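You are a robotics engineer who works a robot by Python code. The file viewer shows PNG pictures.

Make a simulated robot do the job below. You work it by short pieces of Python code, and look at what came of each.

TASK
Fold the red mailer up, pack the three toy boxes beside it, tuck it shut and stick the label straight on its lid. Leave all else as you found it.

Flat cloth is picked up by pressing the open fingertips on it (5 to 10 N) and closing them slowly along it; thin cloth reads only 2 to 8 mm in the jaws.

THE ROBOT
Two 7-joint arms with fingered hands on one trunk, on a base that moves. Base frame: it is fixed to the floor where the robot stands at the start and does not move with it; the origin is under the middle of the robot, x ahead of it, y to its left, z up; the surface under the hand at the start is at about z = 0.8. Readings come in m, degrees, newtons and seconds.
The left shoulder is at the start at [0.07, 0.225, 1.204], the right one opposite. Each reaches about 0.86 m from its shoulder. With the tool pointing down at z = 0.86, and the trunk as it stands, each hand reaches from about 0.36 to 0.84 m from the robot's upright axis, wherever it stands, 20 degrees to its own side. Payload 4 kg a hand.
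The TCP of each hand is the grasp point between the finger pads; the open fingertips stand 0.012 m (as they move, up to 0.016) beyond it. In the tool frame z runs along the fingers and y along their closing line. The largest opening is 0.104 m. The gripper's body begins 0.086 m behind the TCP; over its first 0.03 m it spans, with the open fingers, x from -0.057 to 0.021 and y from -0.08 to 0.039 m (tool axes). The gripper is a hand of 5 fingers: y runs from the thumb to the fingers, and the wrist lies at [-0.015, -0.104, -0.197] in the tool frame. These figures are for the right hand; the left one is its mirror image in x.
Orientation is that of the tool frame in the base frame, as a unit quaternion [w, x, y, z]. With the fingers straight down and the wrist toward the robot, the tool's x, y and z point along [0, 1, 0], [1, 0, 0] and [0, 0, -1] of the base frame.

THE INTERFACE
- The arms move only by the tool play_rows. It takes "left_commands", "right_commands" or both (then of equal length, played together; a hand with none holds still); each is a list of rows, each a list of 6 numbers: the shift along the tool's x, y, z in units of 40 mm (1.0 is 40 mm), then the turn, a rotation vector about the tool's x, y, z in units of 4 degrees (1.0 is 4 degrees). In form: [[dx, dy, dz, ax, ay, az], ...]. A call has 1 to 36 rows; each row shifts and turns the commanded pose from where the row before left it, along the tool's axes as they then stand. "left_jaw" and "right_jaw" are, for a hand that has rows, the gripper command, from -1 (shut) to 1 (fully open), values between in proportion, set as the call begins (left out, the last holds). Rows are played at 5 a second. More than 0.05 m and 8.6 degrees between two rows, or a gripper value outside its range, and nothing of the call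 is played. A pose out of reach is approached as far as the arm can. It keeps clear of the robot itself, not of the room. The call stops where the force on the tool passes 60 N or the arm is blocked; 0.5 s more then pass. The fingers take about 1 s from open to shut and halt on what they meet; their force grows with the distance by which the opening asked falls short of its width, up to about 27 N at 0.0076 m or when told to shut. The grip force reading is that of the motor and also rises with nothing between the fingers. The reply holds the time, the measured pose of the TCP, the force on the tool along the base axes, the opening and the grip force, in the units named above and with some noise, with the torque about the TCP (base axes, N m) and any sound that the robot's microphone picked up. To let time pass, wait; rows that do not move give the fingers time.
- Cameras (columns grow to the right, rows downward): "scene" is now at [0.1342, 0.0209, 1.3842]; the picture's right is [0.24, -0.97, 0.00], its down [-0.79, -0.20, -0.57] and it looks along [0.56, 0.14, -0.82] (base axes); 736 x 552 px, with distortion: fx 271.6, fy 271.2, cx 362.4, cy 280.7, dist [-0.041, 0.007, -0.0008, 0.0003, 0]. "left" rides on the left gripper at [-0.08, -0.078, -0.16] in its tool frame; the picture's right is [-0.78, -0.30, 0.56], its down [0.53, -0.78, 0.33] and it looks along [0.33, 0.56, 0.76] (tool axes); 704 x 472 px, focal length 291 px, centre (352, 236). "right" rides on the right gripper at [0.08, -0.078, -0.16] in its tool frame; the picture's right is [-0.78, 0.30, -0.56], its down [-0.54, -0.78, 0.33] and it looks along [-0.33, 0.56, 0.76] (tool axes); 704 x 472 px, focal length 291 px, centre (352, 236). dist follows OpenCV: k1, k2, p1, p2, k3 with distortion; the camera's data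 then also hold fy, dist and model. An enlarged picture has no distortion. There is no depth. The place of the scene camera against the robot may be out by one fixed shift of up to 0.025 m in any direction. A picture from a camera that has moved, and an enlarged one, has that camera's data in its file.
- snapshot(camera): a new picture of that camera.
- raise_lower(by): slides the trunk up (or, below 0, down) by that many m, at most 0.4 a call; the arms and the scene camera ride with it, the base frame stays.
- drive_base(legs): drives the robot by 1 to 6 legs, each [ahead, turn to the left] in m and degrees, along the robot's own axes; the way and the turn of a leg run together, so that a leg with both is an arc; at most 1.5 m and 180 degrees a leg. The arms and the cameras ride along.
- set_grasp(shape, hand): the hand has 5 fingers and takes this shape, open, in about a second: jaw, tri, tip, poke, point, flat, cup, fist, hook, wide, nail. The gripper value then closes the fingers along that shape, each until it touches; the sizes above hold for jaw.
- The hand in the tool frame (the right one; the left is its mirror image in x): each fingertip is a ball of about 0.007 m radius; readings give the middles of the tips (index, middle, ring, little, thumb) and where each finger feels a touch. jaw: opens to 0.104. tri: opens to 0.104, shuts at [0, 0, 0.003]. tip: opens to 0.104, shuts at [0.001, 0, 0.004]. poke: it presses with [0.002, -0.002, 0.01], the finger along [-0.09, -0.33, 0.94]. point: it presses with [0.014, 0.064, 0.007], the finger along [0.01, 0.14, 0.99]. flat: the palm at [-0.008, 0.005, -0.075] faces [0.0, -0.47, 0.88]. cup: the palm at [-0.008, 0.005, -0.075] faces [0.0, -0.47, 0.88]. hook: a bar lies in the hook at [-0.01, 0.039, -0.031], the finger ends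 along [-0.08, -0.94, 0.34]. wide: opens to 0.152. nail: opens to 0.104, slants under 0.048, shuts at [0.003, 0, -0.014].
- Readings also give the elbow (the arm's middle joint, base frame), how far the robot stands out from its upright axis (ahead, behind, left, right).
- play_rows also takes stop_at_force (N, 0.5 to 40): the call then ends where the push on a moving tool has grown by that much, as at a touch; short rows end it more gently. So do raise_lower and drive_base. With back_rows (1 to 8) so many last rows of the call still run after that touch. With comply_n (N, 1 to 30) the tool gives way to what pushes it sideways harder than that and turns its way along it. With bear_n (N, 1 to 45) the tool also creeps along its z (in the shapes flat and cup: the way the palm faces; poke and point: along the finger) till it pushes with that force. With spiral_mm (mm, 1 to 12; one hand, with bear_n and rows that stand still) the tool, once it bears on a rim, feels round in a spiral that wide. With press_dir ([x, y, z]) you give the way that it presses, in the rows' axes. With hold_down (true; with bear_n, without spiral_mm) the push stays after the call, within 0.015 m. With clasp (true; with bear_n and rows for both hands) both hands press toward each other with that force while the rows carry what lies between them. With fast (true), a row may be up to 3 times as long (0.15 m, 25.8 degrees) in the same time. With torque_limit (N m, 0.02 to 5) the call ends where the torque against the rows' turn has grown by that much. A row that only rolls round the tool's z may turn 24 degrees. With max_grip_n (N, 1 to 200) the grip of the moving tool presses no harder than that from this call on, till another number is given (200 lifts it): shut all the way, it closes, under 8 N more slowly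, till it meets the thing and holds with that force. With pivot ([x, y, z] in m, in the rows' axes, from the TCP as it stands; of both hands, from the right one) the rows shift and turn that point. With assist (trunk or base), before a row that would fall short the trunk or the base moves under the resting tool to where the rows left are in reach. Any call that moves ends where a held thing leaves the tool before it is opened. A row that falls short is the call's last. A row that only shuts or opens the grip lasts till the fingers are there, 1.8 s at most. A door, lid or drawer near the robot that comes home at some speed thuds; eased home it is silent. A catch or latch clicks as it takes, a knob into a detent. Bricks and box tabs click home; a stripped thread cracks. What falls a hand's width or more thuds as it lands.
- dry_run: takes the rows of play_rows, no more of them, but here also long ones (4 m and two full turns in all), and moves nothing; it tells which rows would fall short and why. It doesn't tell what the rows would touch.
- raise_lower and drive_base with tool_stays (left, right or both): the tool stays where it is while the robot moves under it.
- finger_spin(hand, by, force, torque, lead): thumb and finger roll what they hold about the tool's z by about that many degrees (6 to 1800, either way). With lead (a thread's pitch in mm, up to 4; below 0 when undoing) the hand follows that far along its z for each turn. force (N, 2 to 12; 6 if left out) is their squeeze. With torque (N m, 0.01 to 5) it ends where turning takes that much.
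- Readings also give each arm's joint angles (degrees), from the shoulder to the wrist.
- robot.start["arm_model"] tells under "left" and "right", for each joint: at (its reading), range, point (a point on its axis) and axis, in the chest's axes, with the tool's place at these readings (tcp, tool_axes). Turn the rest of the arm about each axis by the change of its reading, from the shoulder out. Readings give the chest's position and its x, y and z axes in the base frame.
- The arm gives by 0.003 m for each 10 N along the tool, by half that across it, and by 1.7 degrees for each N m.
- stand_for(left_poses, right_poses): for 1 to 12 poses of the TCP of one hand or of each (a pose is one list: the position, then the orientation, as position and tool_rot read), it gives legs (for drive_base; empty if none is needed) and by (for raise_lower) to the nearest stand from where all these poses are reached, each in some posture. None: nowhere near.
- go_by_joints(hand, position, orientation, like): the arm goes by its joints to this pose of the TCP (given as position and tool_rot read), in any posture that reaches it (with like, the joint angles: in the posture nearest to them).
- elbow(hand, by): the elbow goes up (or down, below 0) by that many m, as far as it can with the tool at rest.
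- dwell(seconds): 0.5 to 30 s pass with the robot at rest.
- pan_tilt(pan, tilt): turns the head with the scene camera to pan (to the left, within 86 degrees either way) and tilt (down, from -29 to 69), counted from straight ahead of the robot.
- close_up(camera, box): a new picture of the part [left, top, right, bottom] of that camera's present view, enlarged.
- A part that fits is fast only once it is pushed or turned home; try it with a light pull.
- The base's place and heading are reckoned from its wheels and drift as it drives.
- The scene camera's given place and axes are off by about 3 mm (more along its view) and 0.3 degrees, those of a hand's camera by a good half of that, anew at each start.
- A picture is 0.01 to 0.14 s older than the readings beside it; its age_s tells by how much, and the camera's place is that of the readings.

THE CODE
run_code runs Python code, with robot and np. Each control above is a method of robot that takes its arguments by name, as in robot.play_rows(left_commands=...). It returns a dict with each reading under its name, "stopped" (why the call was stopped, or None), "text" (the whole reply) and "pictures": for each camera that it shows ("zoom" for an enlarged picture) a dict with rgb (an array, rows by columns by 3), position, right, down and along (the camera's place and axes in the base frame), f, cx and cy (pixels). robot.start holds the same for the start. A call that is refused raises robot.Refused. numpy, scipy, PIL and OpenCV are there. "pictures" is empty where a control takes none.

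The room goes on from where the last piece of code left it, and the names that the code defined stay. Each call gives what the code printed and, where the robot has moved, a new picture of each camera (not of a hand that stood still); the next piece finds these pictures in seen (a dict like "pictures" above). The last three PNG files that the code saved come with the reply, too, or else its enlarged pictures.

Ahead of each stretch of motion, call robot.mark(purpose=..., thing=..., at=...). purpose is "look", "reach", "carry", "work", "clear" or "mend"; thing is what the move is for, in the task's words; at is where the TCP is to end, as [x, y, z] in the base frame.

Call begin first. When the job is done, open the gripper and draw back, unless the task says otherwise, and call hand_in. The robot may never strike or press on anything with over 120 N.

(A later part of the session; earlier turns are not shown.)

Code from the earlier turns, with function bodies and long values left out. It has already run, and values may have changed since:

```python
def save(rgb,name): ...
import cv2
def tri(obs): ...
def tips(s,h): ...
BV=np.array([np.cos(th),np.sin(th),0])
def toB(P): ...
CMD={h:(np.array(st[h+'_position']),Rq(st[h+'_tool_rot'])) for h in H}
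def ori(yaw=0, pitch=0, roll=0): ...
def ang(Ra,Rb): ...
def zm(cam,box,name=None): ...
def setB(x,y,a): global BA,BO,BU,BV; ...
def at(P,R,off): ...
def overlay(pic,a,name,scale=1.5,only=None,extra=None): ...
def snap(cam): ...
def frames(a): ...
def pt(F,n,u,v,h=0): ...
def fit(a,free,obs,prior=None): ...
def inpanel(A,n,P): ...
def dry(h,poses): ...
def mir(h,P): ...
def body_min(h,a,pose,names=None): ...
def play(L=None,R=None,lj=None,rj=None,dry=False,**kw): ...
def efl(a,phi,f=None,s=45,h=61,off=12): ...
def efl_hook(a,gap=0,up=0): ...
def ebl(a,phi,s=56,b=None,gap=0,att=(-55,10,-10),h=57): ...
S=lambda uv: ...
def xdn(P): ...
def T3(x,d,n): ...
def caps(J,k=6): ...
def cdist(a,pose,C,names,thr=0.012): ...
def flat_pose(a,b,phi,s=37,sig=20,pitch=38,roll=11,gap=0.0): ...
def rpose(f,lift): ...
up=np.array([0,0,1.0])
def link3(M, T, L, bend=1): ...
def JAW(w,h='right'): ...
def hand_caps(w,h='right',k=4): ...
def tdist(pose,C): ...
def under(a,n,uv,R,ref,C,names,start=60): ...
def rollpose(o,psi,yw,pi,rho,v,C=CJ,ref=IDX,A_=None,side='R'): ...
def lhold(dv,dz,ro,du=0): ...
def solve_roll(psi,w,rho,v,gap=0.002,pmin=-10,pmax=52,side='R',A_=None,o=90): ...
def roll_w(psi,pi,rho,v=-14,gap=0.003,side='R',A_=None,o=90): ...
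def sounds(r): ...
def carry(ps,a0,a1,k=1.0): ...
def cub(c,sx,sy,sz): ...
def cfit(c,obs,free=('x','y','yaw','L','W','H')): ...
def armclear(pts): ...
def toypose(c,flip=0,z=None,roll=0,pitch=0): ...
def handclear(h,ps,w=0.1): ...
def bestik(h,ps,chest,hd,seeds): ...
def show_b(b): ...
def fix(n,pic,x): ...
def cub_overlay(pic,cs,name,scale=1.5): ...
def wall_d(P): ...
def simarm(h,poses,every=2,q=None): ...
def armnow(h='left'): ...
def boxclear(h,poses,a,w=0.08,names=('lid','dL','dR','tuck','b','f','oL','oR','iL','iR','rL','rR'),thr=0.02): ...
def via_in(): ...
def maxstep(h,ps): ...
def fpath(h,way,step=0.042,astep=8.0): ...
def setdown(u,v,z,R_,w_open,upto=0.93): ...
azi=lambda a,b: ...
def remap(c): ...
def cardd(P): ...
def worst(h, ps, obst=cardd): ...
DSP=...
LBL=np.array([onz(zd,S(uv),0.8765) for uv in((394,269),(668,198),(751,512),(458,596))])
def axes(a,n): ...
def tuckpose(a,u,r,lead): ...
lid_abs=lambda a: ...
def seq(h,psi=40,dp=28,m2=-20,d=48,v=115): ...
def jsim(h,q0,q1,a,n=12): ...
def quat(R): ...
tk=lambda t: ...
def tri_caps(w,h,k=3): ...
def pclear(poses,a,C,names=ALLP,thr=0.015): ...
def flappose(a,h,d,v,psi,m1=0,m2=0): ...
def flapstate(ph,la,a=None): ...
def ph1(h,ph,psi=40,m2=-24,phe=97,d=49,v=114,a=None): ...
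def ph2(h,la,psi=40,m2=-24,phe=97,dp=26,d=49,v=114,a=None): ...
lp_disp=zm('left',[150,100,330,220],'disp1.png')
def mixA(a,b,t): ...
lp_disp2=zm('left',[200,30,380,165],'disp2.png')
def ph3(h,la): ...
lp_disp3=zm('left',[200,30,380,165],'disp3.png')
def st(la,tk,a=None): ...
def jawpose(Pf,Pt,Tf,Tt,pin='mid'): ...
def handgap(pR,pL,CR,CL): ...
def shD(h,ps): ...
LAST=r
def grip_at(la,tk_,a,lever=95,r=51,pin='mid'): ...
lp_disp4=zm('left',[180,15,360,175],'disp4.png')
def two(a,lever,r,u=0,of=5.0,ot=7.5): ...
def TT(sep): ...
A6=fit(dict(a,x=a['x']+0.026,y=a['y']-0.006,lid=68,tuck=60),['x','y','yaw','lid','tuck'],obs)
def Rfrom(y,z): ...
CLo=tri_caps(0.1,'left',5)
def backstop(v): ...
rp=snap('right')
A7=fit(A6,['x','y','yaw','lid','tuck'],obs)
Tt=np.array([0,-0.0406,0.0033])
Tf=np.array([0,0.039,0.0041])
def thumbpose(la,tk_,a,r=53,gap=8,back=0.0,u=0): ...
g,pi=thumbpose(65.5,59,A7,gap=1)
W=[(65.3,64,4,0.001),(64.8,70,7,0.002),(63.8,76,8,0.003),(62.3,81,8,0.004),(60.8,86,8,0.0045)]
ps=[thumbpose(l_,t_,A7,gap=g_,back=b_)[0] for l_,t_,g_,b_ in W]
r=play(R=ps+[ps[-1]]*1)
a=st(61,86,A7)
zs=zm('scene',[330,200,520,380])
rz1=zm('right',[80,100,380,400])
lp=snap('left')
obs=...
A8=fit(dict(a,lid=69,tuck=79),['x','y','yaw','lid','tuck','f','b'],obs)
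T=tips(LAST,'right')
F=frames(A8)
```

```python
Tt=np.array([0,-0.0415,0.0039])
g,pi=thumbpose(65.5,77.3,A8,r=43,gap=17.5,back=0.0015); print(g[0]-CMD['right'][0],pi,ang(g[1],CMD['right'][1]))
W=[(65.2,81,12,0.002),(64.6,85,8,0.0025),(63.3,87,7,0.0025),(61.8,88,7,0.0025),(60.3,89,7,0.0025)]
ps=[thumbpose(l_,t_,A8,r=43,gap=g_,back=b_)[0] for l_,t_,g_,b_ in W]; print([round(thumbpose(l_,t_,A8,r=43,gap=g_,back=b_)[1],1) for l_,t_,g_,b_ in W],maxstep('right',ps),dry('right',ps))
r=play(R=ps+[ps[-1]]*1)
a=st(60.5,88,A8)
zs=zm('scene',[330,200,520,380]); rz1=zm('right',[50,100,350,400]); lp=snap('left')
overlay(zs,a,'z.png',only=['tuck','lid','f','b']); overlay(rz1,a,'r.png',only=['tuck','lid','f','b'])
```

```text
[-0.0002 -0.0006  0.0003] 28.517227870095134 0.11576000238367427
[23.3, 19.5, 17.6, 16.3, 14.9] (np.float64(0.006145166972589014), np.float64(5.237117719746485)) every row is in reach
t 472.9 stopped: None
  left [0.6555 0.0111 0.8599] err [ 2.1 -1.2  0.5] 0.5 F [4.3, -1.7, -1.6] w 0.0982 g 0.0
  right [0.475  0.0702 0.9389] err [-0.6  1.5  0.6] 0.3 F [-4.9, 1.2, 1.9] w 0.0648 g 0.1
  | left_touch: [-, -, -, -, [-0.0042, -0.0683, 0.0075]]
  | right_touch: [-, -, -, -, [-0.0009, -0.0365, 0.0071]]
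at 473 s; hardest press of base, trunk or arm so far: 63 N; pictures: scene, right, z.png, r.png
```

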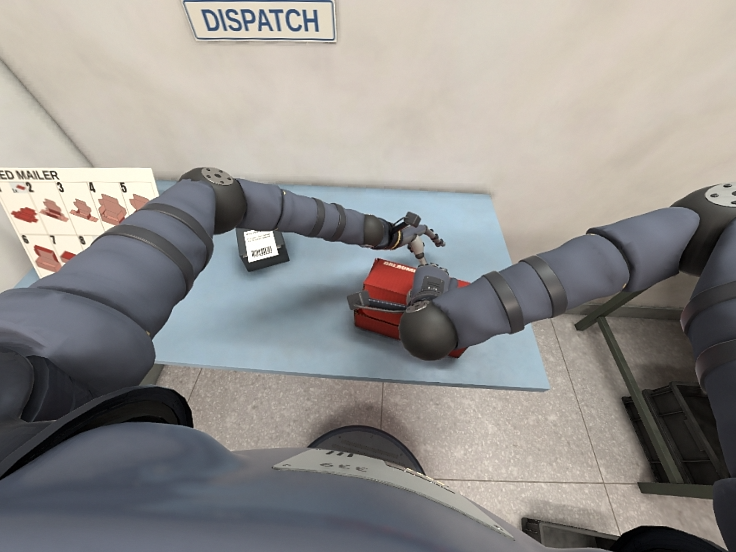

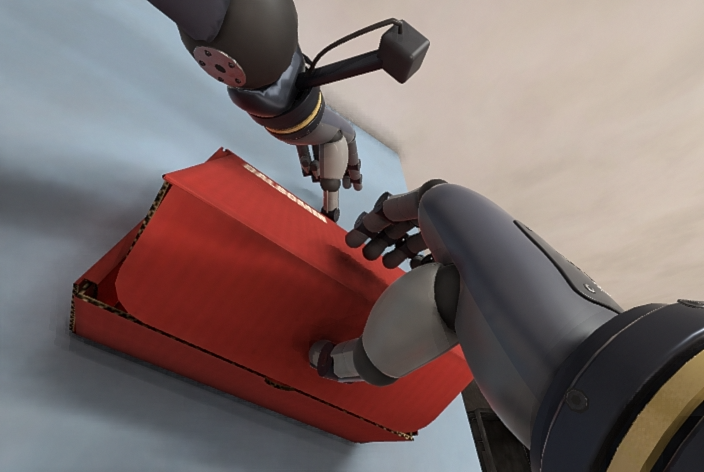

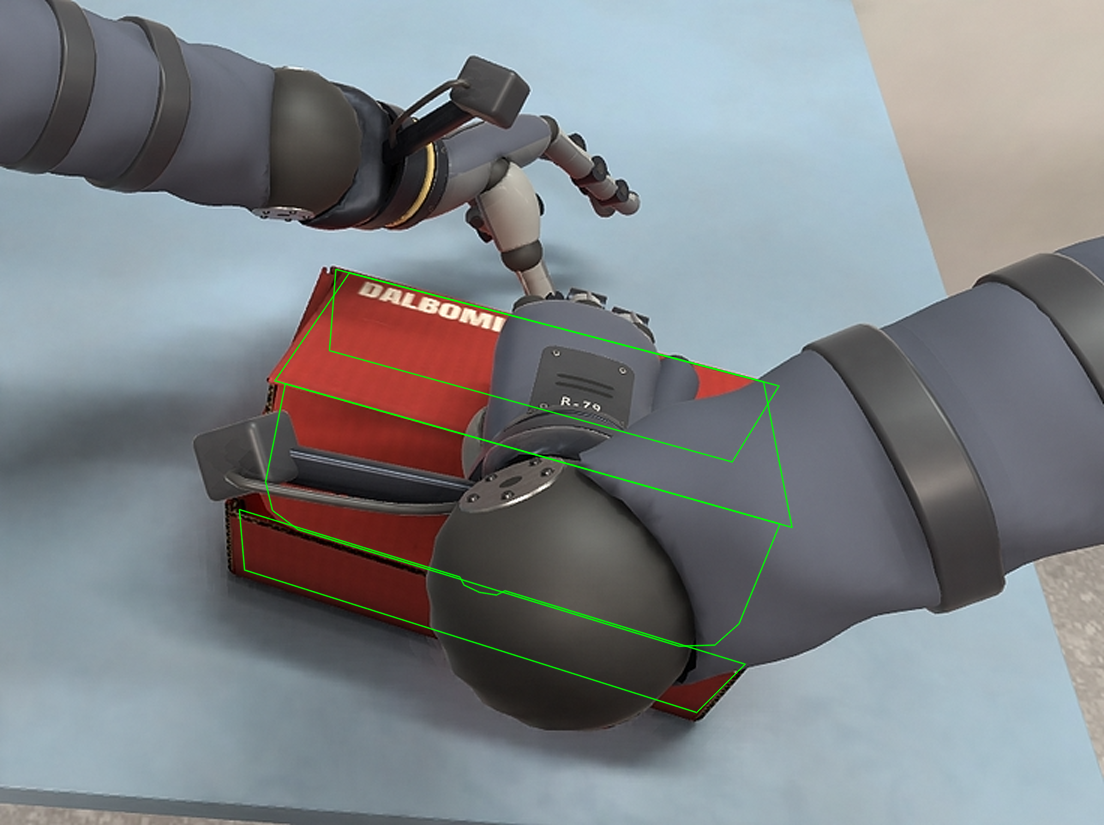

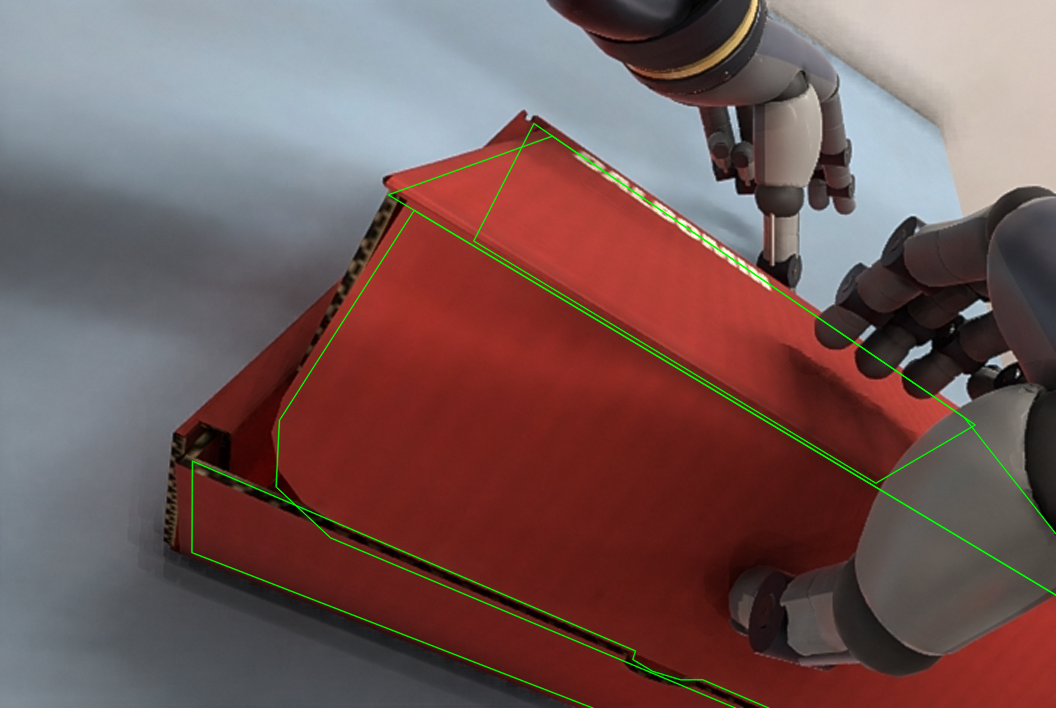

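```python
obs=[(zs,1.5,(343,271),('lid',-115,157.5)),(zs,1.5,(270,379),('lid',-115,312)),(zs,1.5,(233,510),('f',-123,-157.5)),(zs,1.5,(237,572),('f',-123,-79)),(zs,1.5,(697,720),('f',123,-79)),
(rz1,1.5,(386,183),('lid',-115,312)),(rz1,1.5,(547,128),('lid',-115,157.5)),(rz1,1.5,(272,432),('tuck',-110,364)),(rz1,1.5,(283,474),('tuck',-104,378)),(rz1,1.5,(181,458),('f',-123,-157.5)),(rz1,1.5,(177,549),('f',-123,-79)),(rz1,1.5,(627,660),('f',-11,-157.5))]
A9=fit(dict(a,tuck=90),['x','y','yaw','lid','tuck','f'],obs); print(lid_abs(A9))
setB(A9['x'],A9['y'],A9['yaw']); T=tips(LAST,'right'); F=frames(A9)
print([inpanel(A9,'lid',t) for t in T[:3]],inpanel(A9,'tuck',T[4]),'tip',np.round(toB(pt(F,'tuck',0,384)),4),'wall',np.round(toB(pt(F,'f',30,-157.5)),4),'crease',np.round(toB(pt(F,'tuck',0,312)),4))
overlay(rz1,A9,'r.png',only=['tuck','lid','f','b'])
```

```text
{'x': 0.515, 'y': 0.0607, 'z': 0.8018, 'yaw': -13.5, 'f': 86.2, 'fR': 90, 'tx': 0, 'ty': 0, 'b': 90.0, 'oR': 90, 'lid': 59.7, 'dR': 90, 'bR': 90, 'fL': 90, 'bL': 90, 'rR': 85, 'iR': 95, 'oL': 90, 'rL': 85, 'iL': 95, 'dL': 90, 'tuck': 90.8}
[ 3.3  1.2  1.3  2.5  4.1  3.2  5.7 15.4  6.5  2.2  4.5  3.5]
59.68561569198215
[array([ -5.6, 259.5, -15.1]), array([ 10.5, 261.1, -14.3]), array([ 26.9, 261.5, -17.7])] [  1.6 352.2  -6. ] tip [ 0.     -0.0899  0.8957] wall [ 0.03   -0.0842  0.8802] crease [ 0.     -0.0544  0.9583]
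at 473 s; hardest press of base, trunk or arm so far: 63 N; pictures: r.png
```

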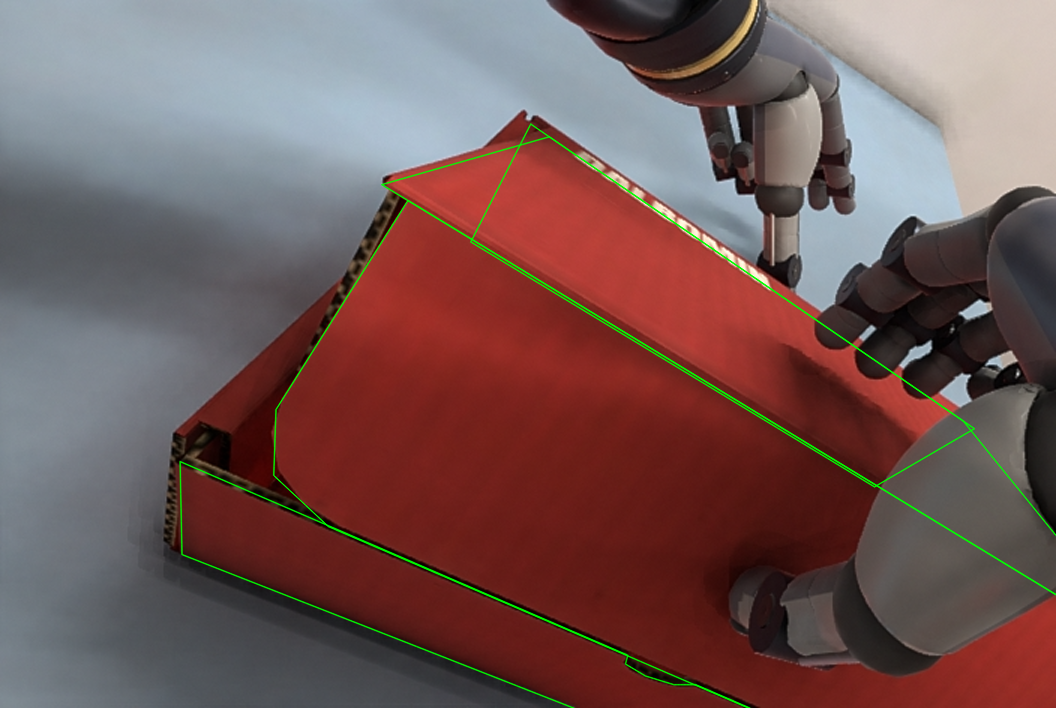

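```python
g,pi=thumbpose(59.7,90.8,A9,r=40.3,gap=8,back=0.002); print(g[0]-CMD['right'][0],pi,ang(g[1],CMD['right'][1]))
W=[(60,95,6,0.0025),(60.5,100,3,0.003),(61.5,103.5,0,0.003),(63.5,104,-1.5,0.003),(66,103.5,-2,0.003),(68.5,102.5,-2,0.003),(70,101.5,-2,0.003)]
ps=[thumbpose(l_,t_,A9,r=40.3,gap=g_,back=b_)[0] for l_,t_,g_,b_ in W]; print([round(thumbpose(l_,t_,A9,r=40.3,gap=g_,back=b_)[1],1) for l_,t_,g_,b_ in W],maxstep('right',ps),dry('right',ps))
print([np.round(toB(pt(frames(st(l_,t_,A9)),'tuck',0,384)),4) for l_,t_,_,_ in W])
r=play(R=ps[:3]+[ps[2]])
a=st(61.5,103,A9)
zs=zm('scene',[330,200,520,380]); rz1=zm('right',[50,100,350,400]); lp=snap('left')
overlay(zs,a,'z.png',only=['tuck','lid','f','b']); overlay(rz1,a,'r.png',only=['tuck','lid','f','b'])
```

```text
[0.001  0.0012 0.0018] 12.879622942320196 2.0646277428785558
[11.7, 9.5, 7.8, 8.5, 10.5, 13.1, 14.6] (np.float64(0.005997670056467019), np.float64(3.274302218618486)) every row is in reach
[array([ 0.    , -0.0853,  0.8923]), array([ 0.    , -0.0795,  0.8885]), array([ 0.    , -0.0754,  0.8845]), array([ 0.    , -0.0749,  0.879 ]), array([ 0.    , -0.0753,  0.8724]), array([ 0.    , -0.076 ,  0.8658]), array([ 0.    , -0.0768,  0.862 ])]
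t 474.1 stopped: None
  left [0.6555 0.0108 0.8599] err [ 2.1 -1.5  0.5] 0.4 F [4.7, -1.0, -1.8] w 0.1025 g 0.0
  right [0.4837 0.0681 0.9277] err [-1.   0.1  1. ] 0.4 F [-4.9, 0.1, 3.6] w 0.0661 g 0.1
  | left_touch: [-, -, -, -, [-0.0039, -0.0681, 0.0068]]
  | right_touch: [-, [-0.0126, 0.0381, 0.0112], -, -, [-0.0009, -0.0337, 0.0052]]
at 474 s; hardest press of base, trunk or arm so far: 63 N; pictures: scene, right, left, z.png, r.png
```

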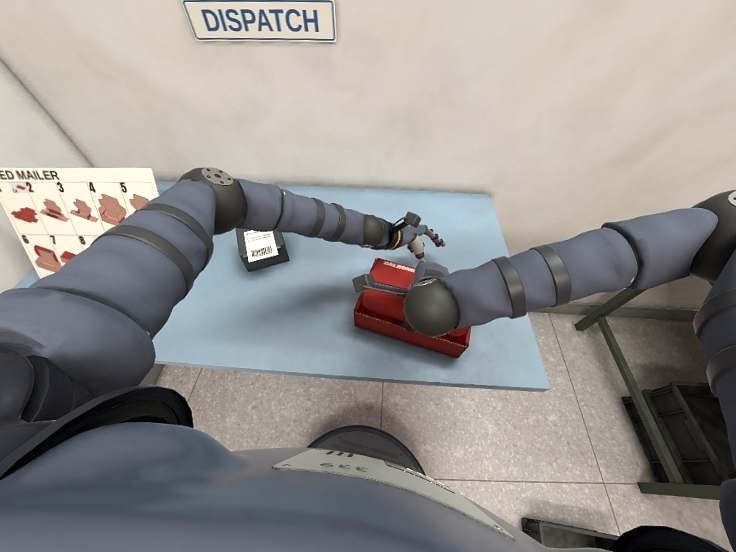

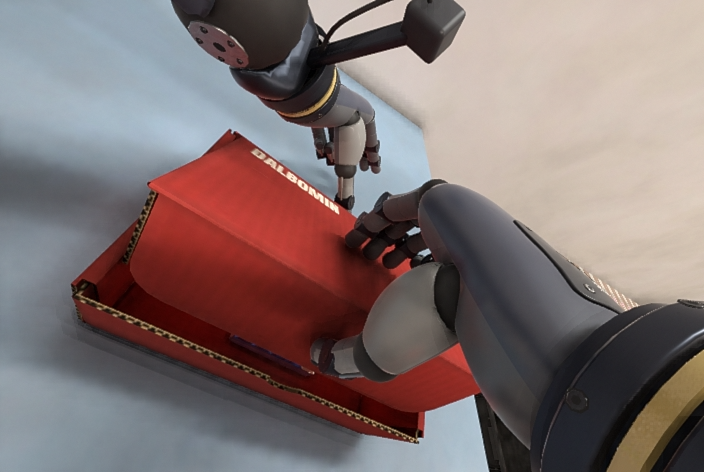

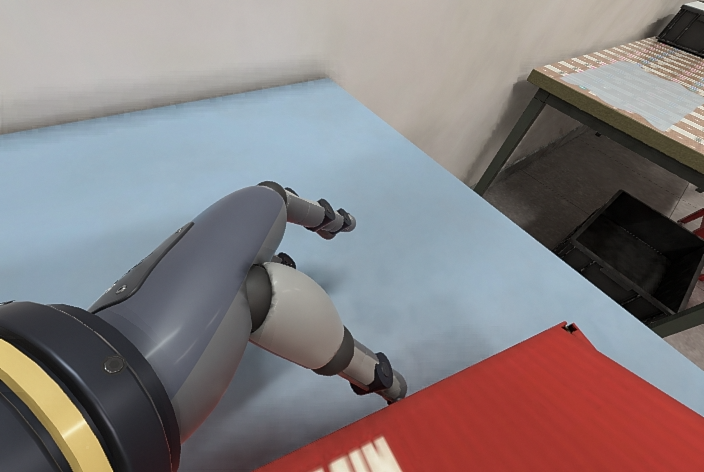

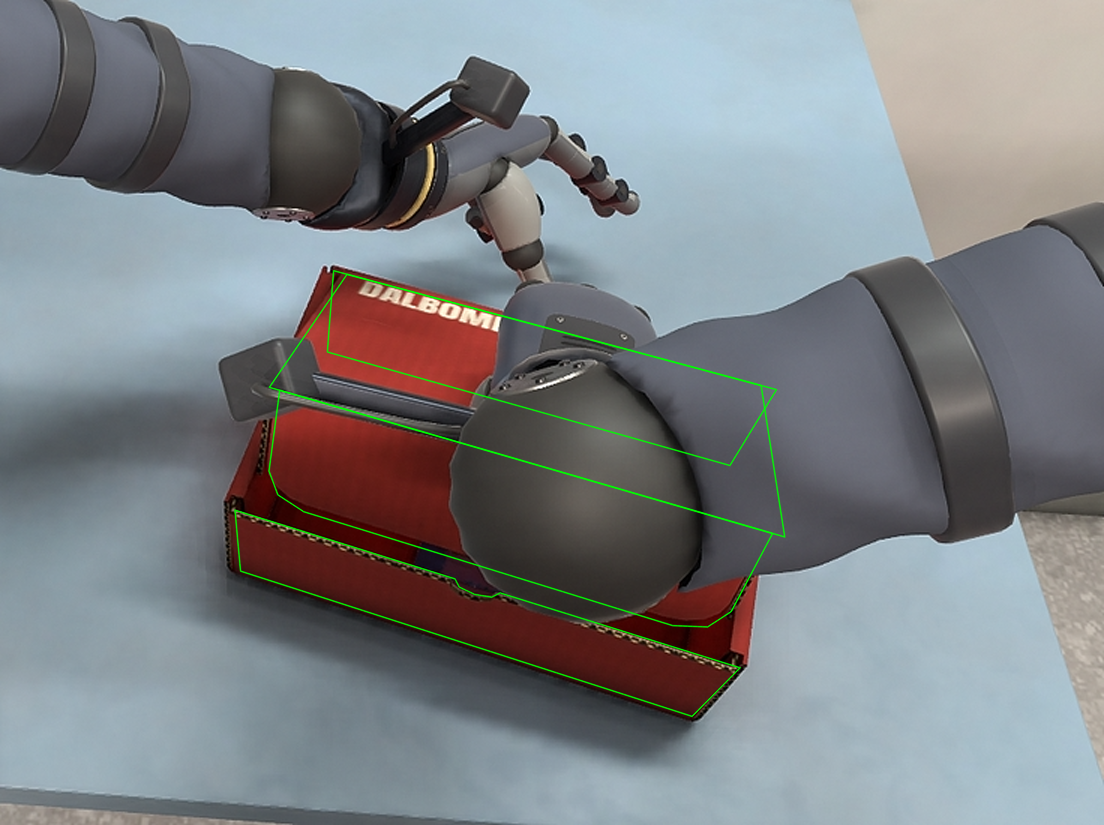

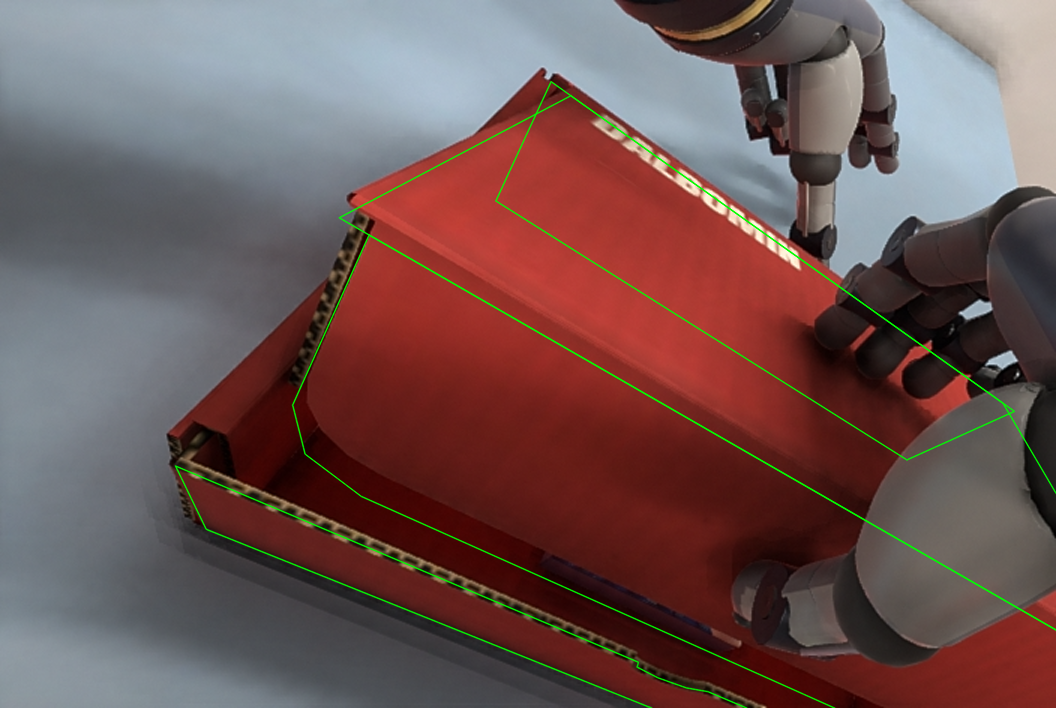

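```python
W=[(63.5,103.5,-1.5,0.002),(66,102.5,-2,0.0015),(68.5,101,-2,0.001),(70.5,99.5,-2,0.001)]
ps=[thumbpose(l_,t_,A9,r=40.3,gap=g_,back=b_)[0] for l_,t_,g_,b_ in W]
# then pivot about the fingertips so the thumb leaves the tuck
lever=inpanel(st(70.5,99.5,A9),'lid',ps[-1][0]+ps[-1][1]@Tf)[1]-157.5; print(lever)
def fingerpose(la,lev,pi,dep=4.5,a=None):
    a=a or A9; return at(pt(frames(st(la,90,a)),'lid',0,157.5+lev,-dep),ori(BA,pi),Tf)
W2=[(73,lever+4,9),(76,lever+8,3),(79.5,lever+11,-3),(83,lever+12,-8),(86,lever+12,-12)]
ps2=[fingerpose(*w) for w in W2]
C=hand_caps(0.066,'right',4)
for w,p_ in zip(W2,ps2):
    F=frames(st(w[0],90,A9)); cr=toB(pt(F,'lid',0,312)); tk_=180-np.degrees(np.arcsin((cr[1]+0.0805)/0.072))-w[0]
    print(w,round(tk_,1),np.round(toB(p_[0]+p_[1]@Tt),4),cdist(st(w[0],tk_,A9),p_,C,['tuck','f','lid'],0.01))
print(maxstep('right',ps+ps2),dry('right',ps+ps2),min(handgap(p_,CMD['left'],C,CLo) for p_ in ps2))
```

```text
88.19999999999999
(73, np.float64(92.19999999999999), 9) 97.6 [ 0.     -0.0874  0.8992] {'idx/lid': np.float64(-4.1), 'mid/lid': np.float64(-5.0), 'ring/lid': np.float64(-0.9), 'thb/tuck': np.float64(3.2)}
(76, np.float64(96.19999999999999), 3) 96.4 [ 0.     -0.0937  0.904 ] {'idx/lid': np.float64(-4.2), 'mid/lid': np.float64(-5.1), 'ring/lid': np.float64(-1.0), 'thb/tuck': np.float64(9.6)}
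(79.5, np.float64(99.19999999999999), -3) 94.5 [ 0.     -0.0981  0.9072] {'idx/lid': np.float64(-4.3), 'mid/lid': np.float64(-5.3), 'ring/lid': np.float64(-1.2)}
(83, np.float64(100.19999999999999), -8) 92.1 [-0.     -0.0996  0.9084] {'idx/lid': np.float64(-4.4), 'mid/lid': np.float64(-5.4), 'ring/lid': np.float64(-1.4)}
(86, np.float64(100.19999999999999), -12) 89.7 [-0.     -0.0994  0.9087] {'idx/lid': np.float64(-4.5), 'mid/lid': np.float64(-5.5), 'ring/lid': np.float64(-1.7)}
(np.float64(0.005929720507018672), np.float64(6.067787610150398)) every row is in reach (0.073, 'idx', 'cam')
at 474 s; hardest press of base, trunk or arm so far: 63 N; pictures: scene
```

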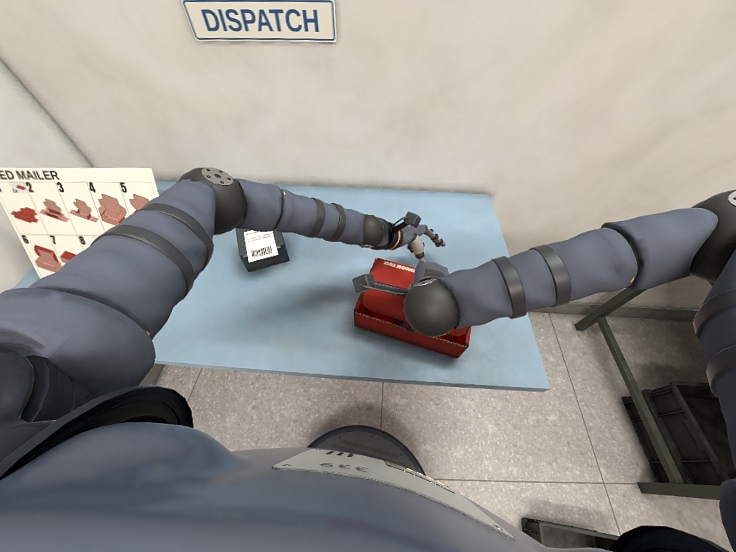

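```python
W2=[(72.5,lever+1.5,8),(75.5,lever+3,2),(79,lever+4,-4),(82.5,lever+5,-9),(85.5,lever+5,-12)]
ps2=[fingerpose(*w) for w in W2]
for w,p_ in zip(W2,ps2):
    F=frames(st(w[0],90,A9)); cr=toB(pt(F,'lid',0,312)); tk_=180-np.degrees(np.arcsin((cr[1]+0.0805)/0.072))-w[0]
    print(w,cdist(st(w[0],tk_,A9),p_,C,['tuck','f'],0.01))
r=play(R=ps+ps2+[ps2[-1]])
a=st(85,90,A9)
zs=zm('scene',[330,200,520,380]); rz1=zm('right',[50,100,400,450]); lp=snap('left')
overlay(zs,a,'z.png',only=['tuck','lid','f','b']); overlay(rz1,a,'r.png',only=['lid','f','b'])
```

```text
(72.5, np.float64(89.69999999999999), 8) {'thb/tuck': np.float64(1.0)}
(75.5, np.float64(91.19999999999999), 2) {'thb/tuck': np.float64(4.8)}
(79, np.float64(92.19999999999999), -4) {'thb/tuck': np.float64(6.6)}
(82.5, np.float64(93.19999999999999), -9) {'thb/tuck': np.float64(9.7)}
(85.5, np.float64(93.19999999999999), -12) {}
t 476.6 stopped: None
  left [0.654  0.0101 0.8603] err [ 0.6 -2.2  0.9] 0.4 F [0.8, 0.2, 0.3] w 0.1027 g 0.1
  right [0.4667 0.0725 0.905 ] err [ 1.2 -0.1  0.7] 0.6 F [-0.6, -0.1, 4.2] w 0.063 g 0.0
  | right_touch: [[0.0105, 0.0432, 0.0111], [-0.0071, 0.0366, 0.0117], -, -, -]
at 477 s; hardest press of base, trunk or arm so far: 63 N; pictures: scene, right, z.png, r.png
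```

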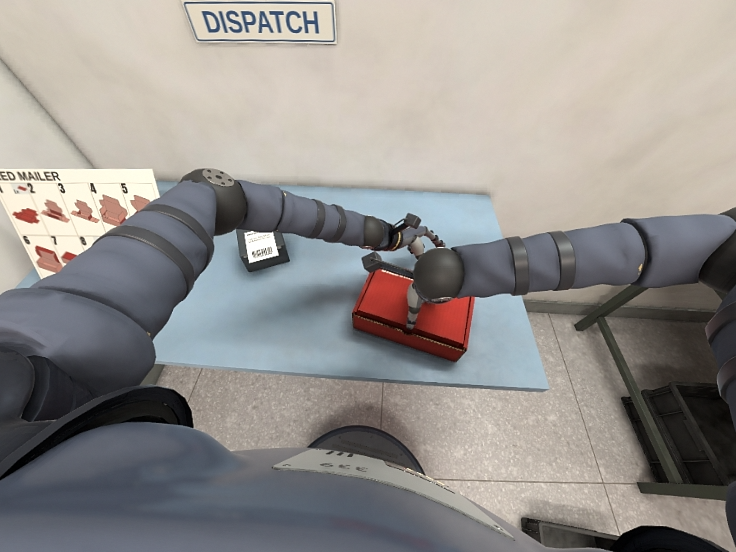

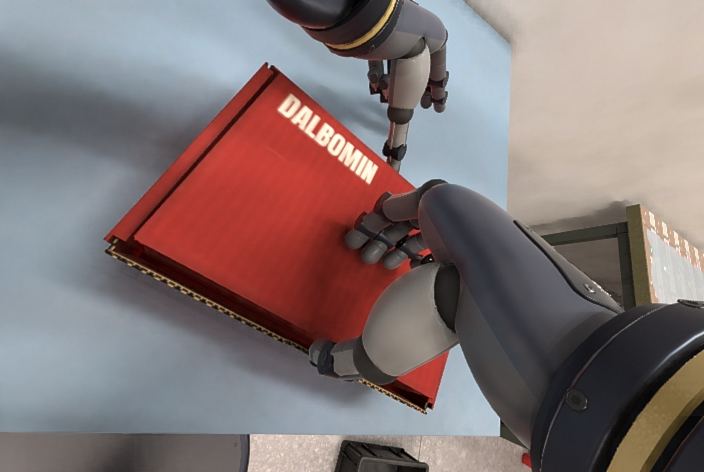

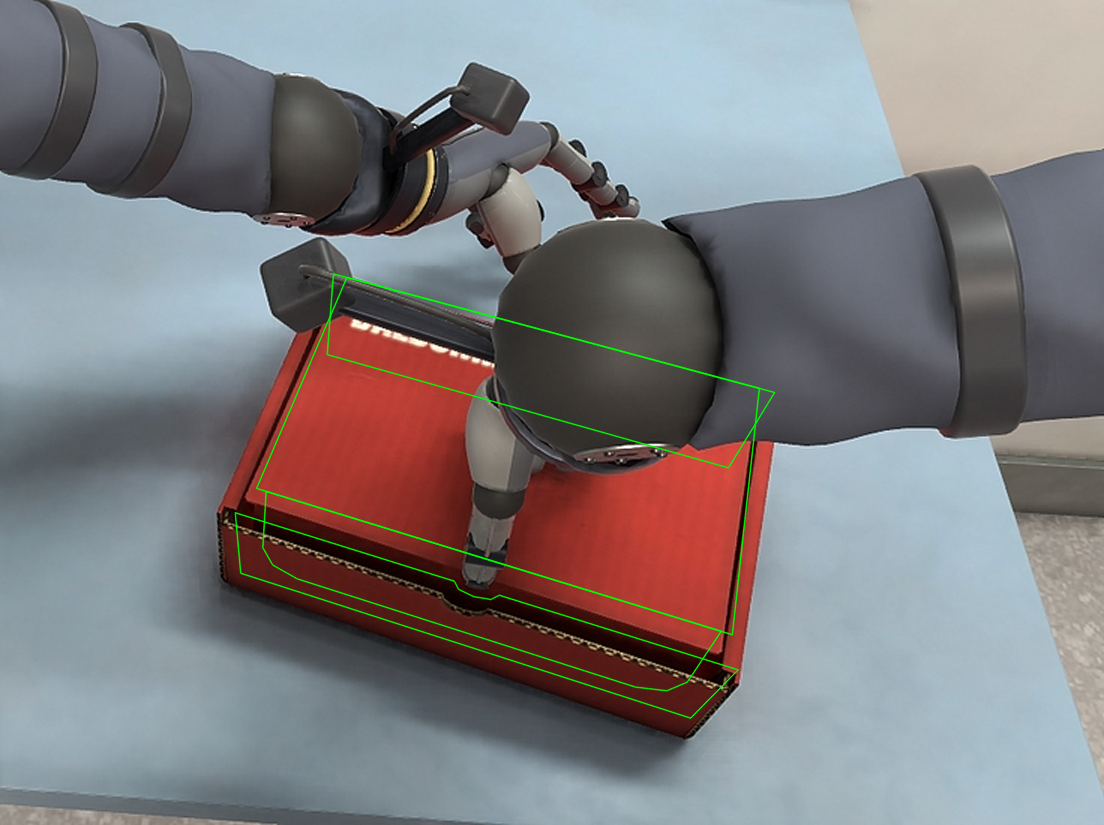

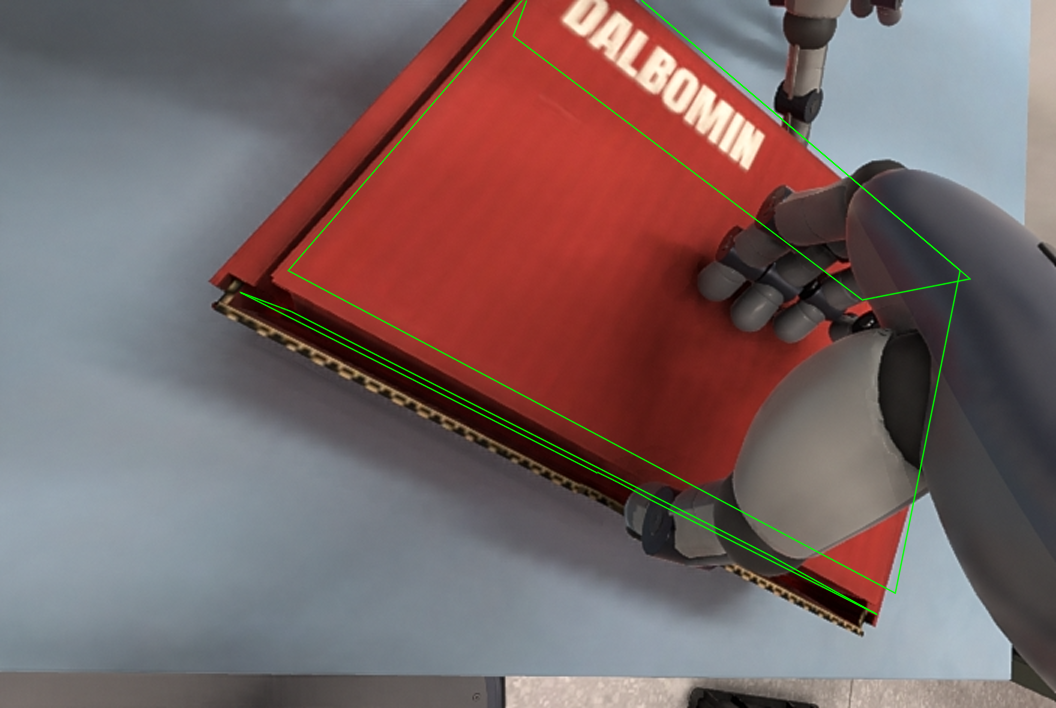

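```python
print(np.round([toB(t) for t in tips(LAST,'right')],4))
p_,R_=CMD['right']
ps=[(p_-up*0.0022*(i+1),R_) for i in range(6)]
robot.mark(purpose='work',thing='press the lid of the red mailer home',at=[float(x) for x in ps[-1][0]])
r=play(R=ps,stop_at_force=9)
print(np.round([toB(t) for t in tips(LAST,'right')],4)); print(sounds(r))
zs=zm('scene',[330,200,520,380]); rz1=zm('right',[50,30,450,430]); lp=snap('left')
save(cv2.resize(np.ascontiguousarray(zs['rgb']).astype(np.uint8),None,fx=1.5,fy=1.5,interpolation=cv2.INTER_CUBIC),'z.png');save(cv2.resize(np.ascontiguousarray(rz1['rgb']).astype(np.uint8),None,fx=1.5,fy=1.5,interpolation=cv2.INTER_CUBIC),'r.png')
```

```text
[[-0.0058 -0.0115  0.8928]
 [ 0.0108 -0.0139  0.8931]
 [ 0.0267 -0.0105  0.896 ]
 [ 0.042  -0.0058  0.909 ]
 [ 0.0001 -0.09    0.9099]]
t 478.4 stopped: stopped in row 6 (right hand): the force on the tool changed by as much as was asked; the commanded pose now lies on the row's line, as far along as the tool got
  left [0.6542 0.01   0.8603] err [ 0.8 -2.3  0.9] 0.4 F [0.2, -0.7, 0.9] w 0.0983 g 0.1
  right [0.4669 0.0724 0.8995] err [-0.  -0.1  0.3] 0.0 F [-0.3, -0.3, 1.2] w 0.0646 g 0.1
  | right_touch: [-, [-0.0084, 0.0394, 0.0123], -, -, -]
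[[-0.0056 -0.0112  0.8875]
 [ 0.011  -0.0107  0.8877]
 [ 0.0269 -0.0103  0.8908]
 [ 0.0421 -0.0058  0.9039]
 [-0.0007 -0.0905  0.9041]]
['hardest press of base, trunk or arm so far: 63 N', 'stops so far: 1', "stopped in row 6 (right hand): the force on the tool changed by as much as was asked; the commanded pose now lies on the row's line, as far along as the tool got"]
at 479 s; hardest press of base, trunk or arm so far: 63 N; pictures: scene, right, left, z.png, r.png
```

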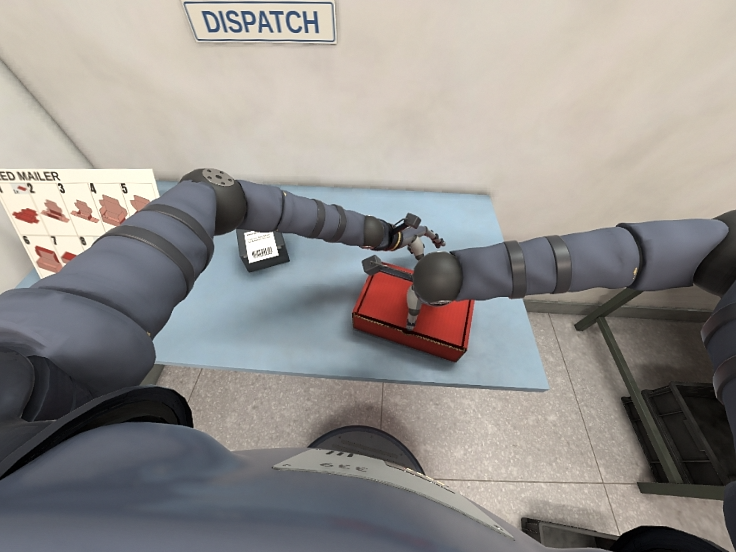

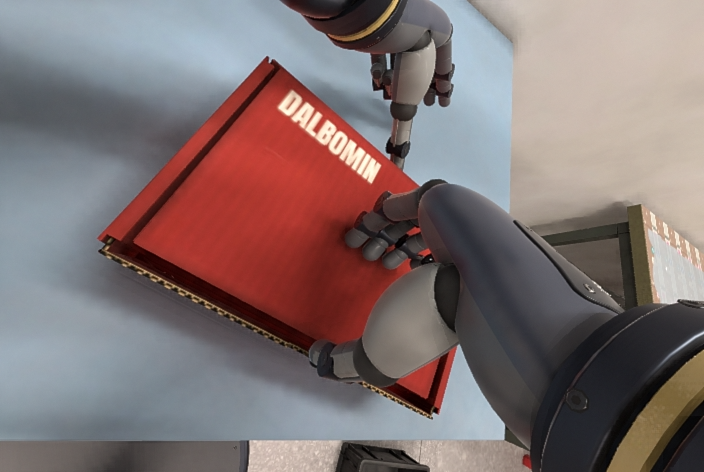

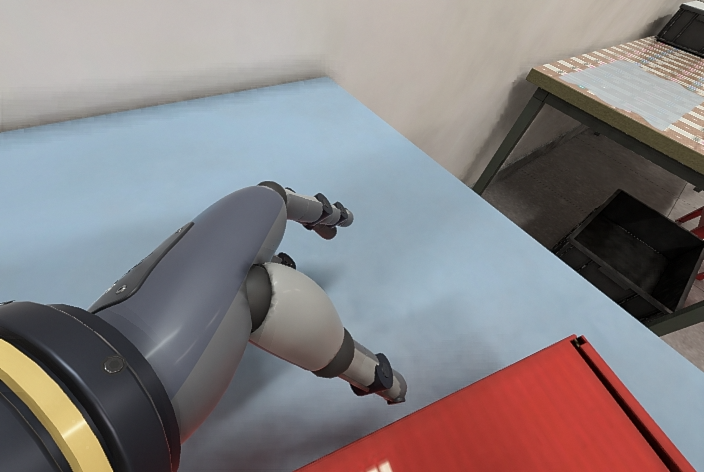

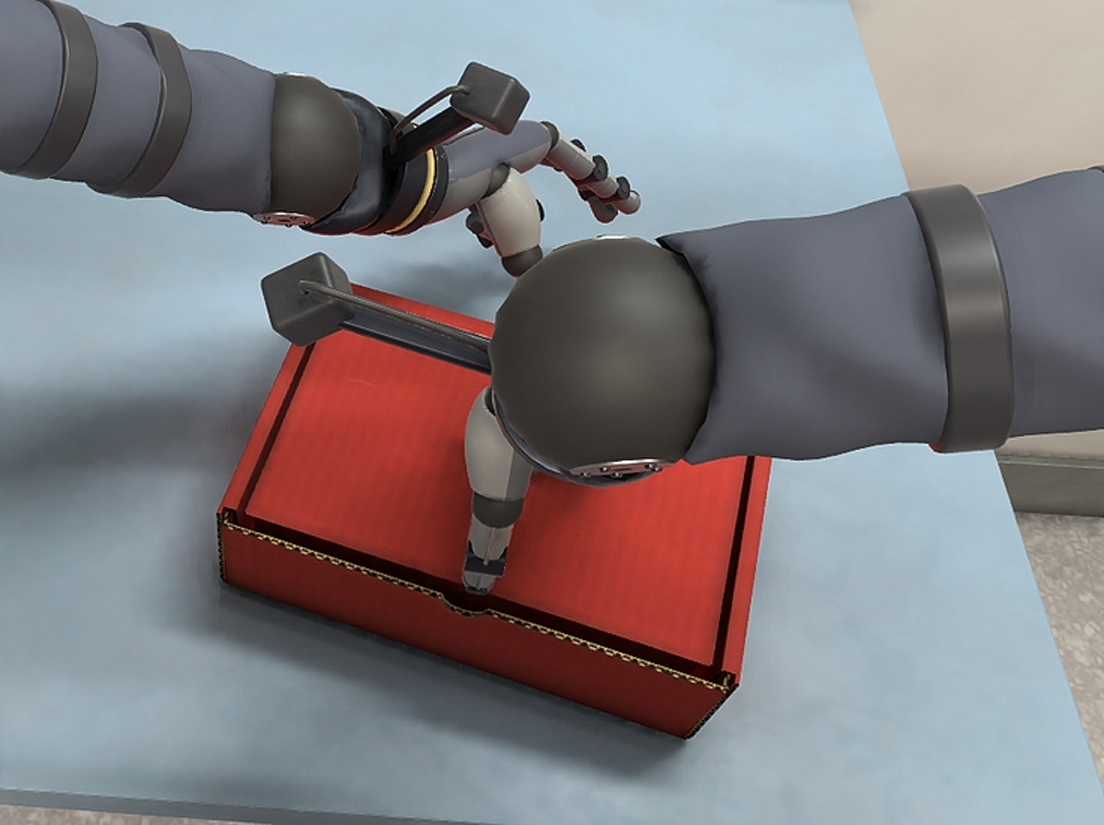

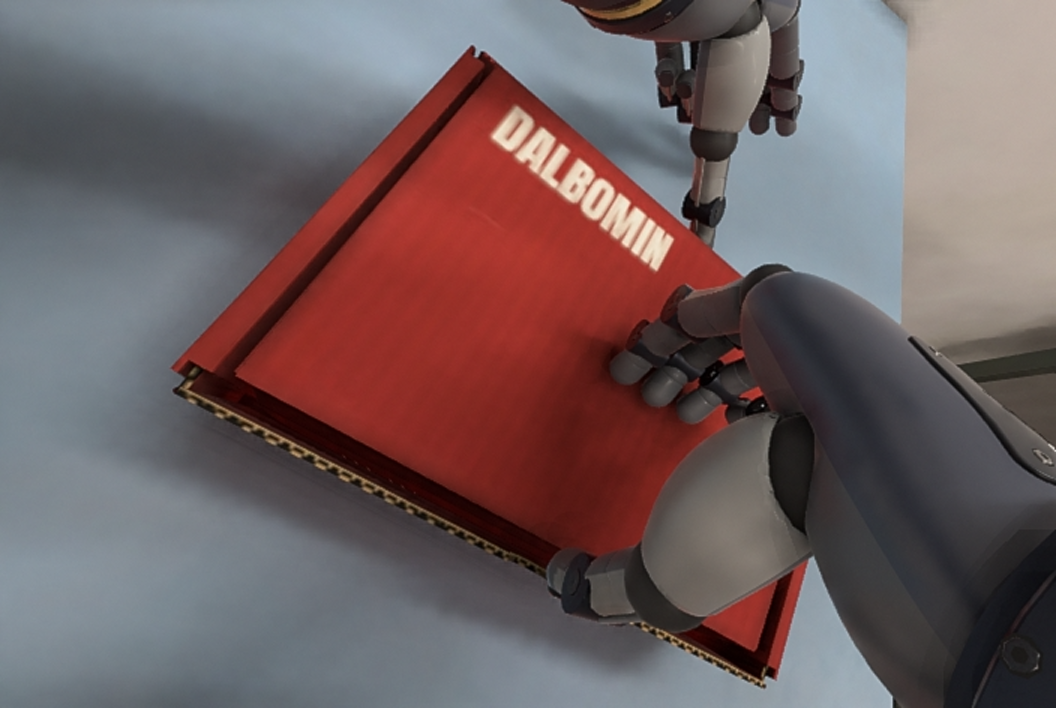

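```python
save(lp_disp3['rgb'],'d3.png'); save(lp_disp4['rgb'],'d4.png')
print(LBL,DSP)
sd=zm('scene',[220,205,310,285],'d5.png')
```

```text
[[0.6811 0.5414 0.8765]
 [0.7143 0.4726 0.8765]
 [0.611  0.4217 0.8765]
 [0.5774 0.4902 0.8765]] {'x': 0.6735, 'y': 0.4953, 'yaw': 26.192, 'L': 0.1075, 'W': 0.1193, 'H': 0.073}
at 481 s; hardest press of base, trunk or arm so far: 63 N; pictures: d3.png, d4.png, d5.png
```

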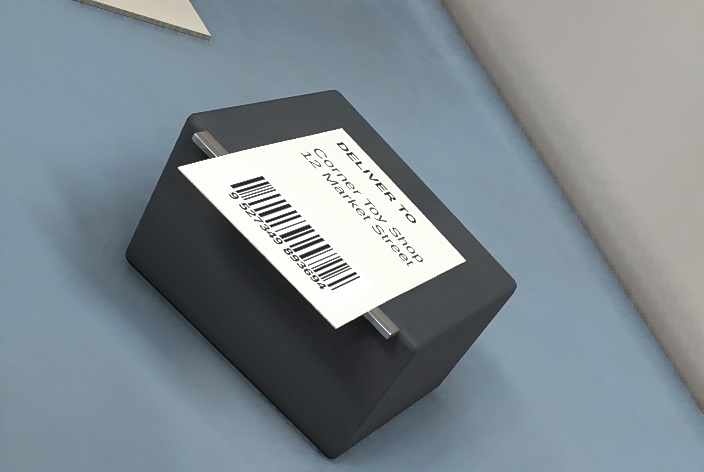

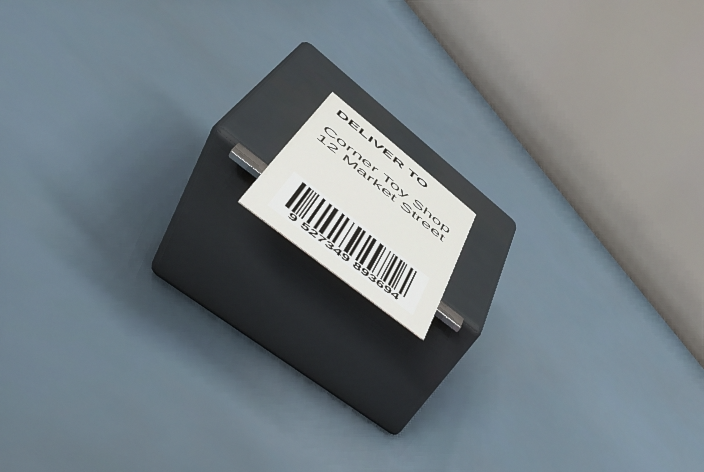

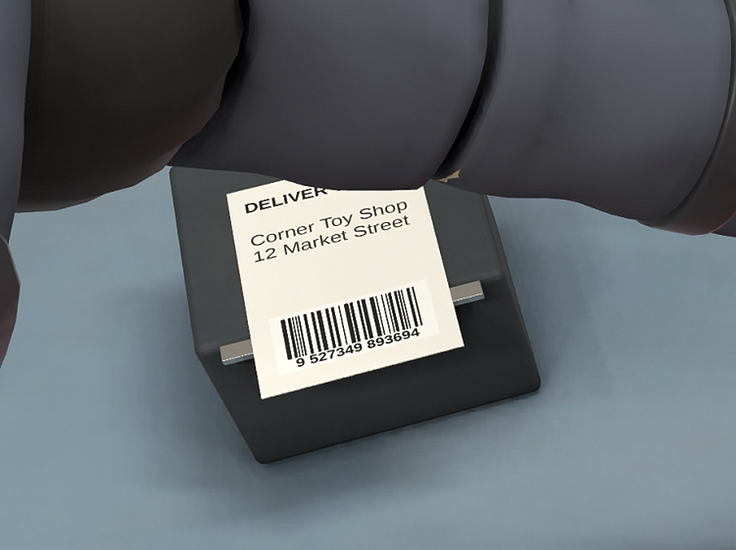

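```python
O={'FL':[(lp_disp,(267,145)),(lp_disp2,(302,90)),(lp_disp3,(342,128)),(lp_disp4,(331,93))],
'FR':[(lp_disp,(457,203)),(lp_disp2,(448,200)),(lp_disp3,(466,261)),(lp_disp4,(475,212))],
'NR':[(lp_disp2,(281,336)),(lp_disp3,(335,328)),(lp_disp4,(425,340)),(sd,(464,346))],
'NL':[(lp_disp,(92,339)),(lp_disp2,(108,208)),(lp_disp3,(178,167)),(lp_disp4,(238,202)),(sd,(261,399))],
'barL':[(lp_disp,(101,280)),(lp_disp2,(129,161)),(lp_disp3,(193,134)),(lp_disp4,(230,151)),(sd,(222,359))],
'barR':[(lp_disp2,(346,322)),(lp_disp3,(388,334)),(lp_disp4,(458,327)),(sd,(484,294))]}
LC={}
for k,o in O.items(): LC[k],e=tri(o); print(k,LC[k],e)
fw=(LC['FL']+LC['FR']-LC['NL']-LC['NR'])/2; print('len',np.linalg.norm(fw),'yaw',np.degrees(np.arctan2(fw[1],fw[0])),'tilt',np.degrees(np.arcsin(fw[2]/np.linalg.norm(fw))))
wv=(LC['NL']+LC['FL']-LC['NR']-LC['FR'])/2; print('w',np.linalg.norm(wv),np.degrees(np.arctan2(wv[1],wv[0]))-90)
NM=(LC['NL']+LC['NR'])/2; FW=np.array([np.cos(np.radians(26.1)),np.sin(np.radians(26.1)),0]); print('bar ahead of near edge',((LC['barL']+LC['barR'])/2-NM)@FW, NM)
```

```text
FL [0.6786 0.5406 0.8746] [0.0012, 0.0009, 0.0009, 0.0007]
FR [0.7132 0.473  0.8745] [0.0009, 0.0008, 0.0016, 0.0016]
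NR [0.6113 0.4218 0.8737] [0.0012, 0.0018, 0.0008, 0.0021]
NL [0.577  0.4901 0.8739] [0.0004, 0.0014, 0.0012, 0.0004, 0.0026]
barL [0.5942 0.5123 0.8733] [0.0008, 0.0016, 0.0019, 0.0004, 0.0032]
barR [0.6394 0.4232 0.8723] [0.001, 0.0018, 0.0007, 0.0023]
len 0.1137450939981783 yaw 26.551409815967553 tilt 0.36005717354036393
w 0.07617503964193177 26.860272874192205
bar ahead of near edge 0.025527853961153396 [0.5942 0.4559 0.8738]
at 481 s; hardest press of base, trunk or arm so far: 63 N; pictures: none, as the robot has not moved
```

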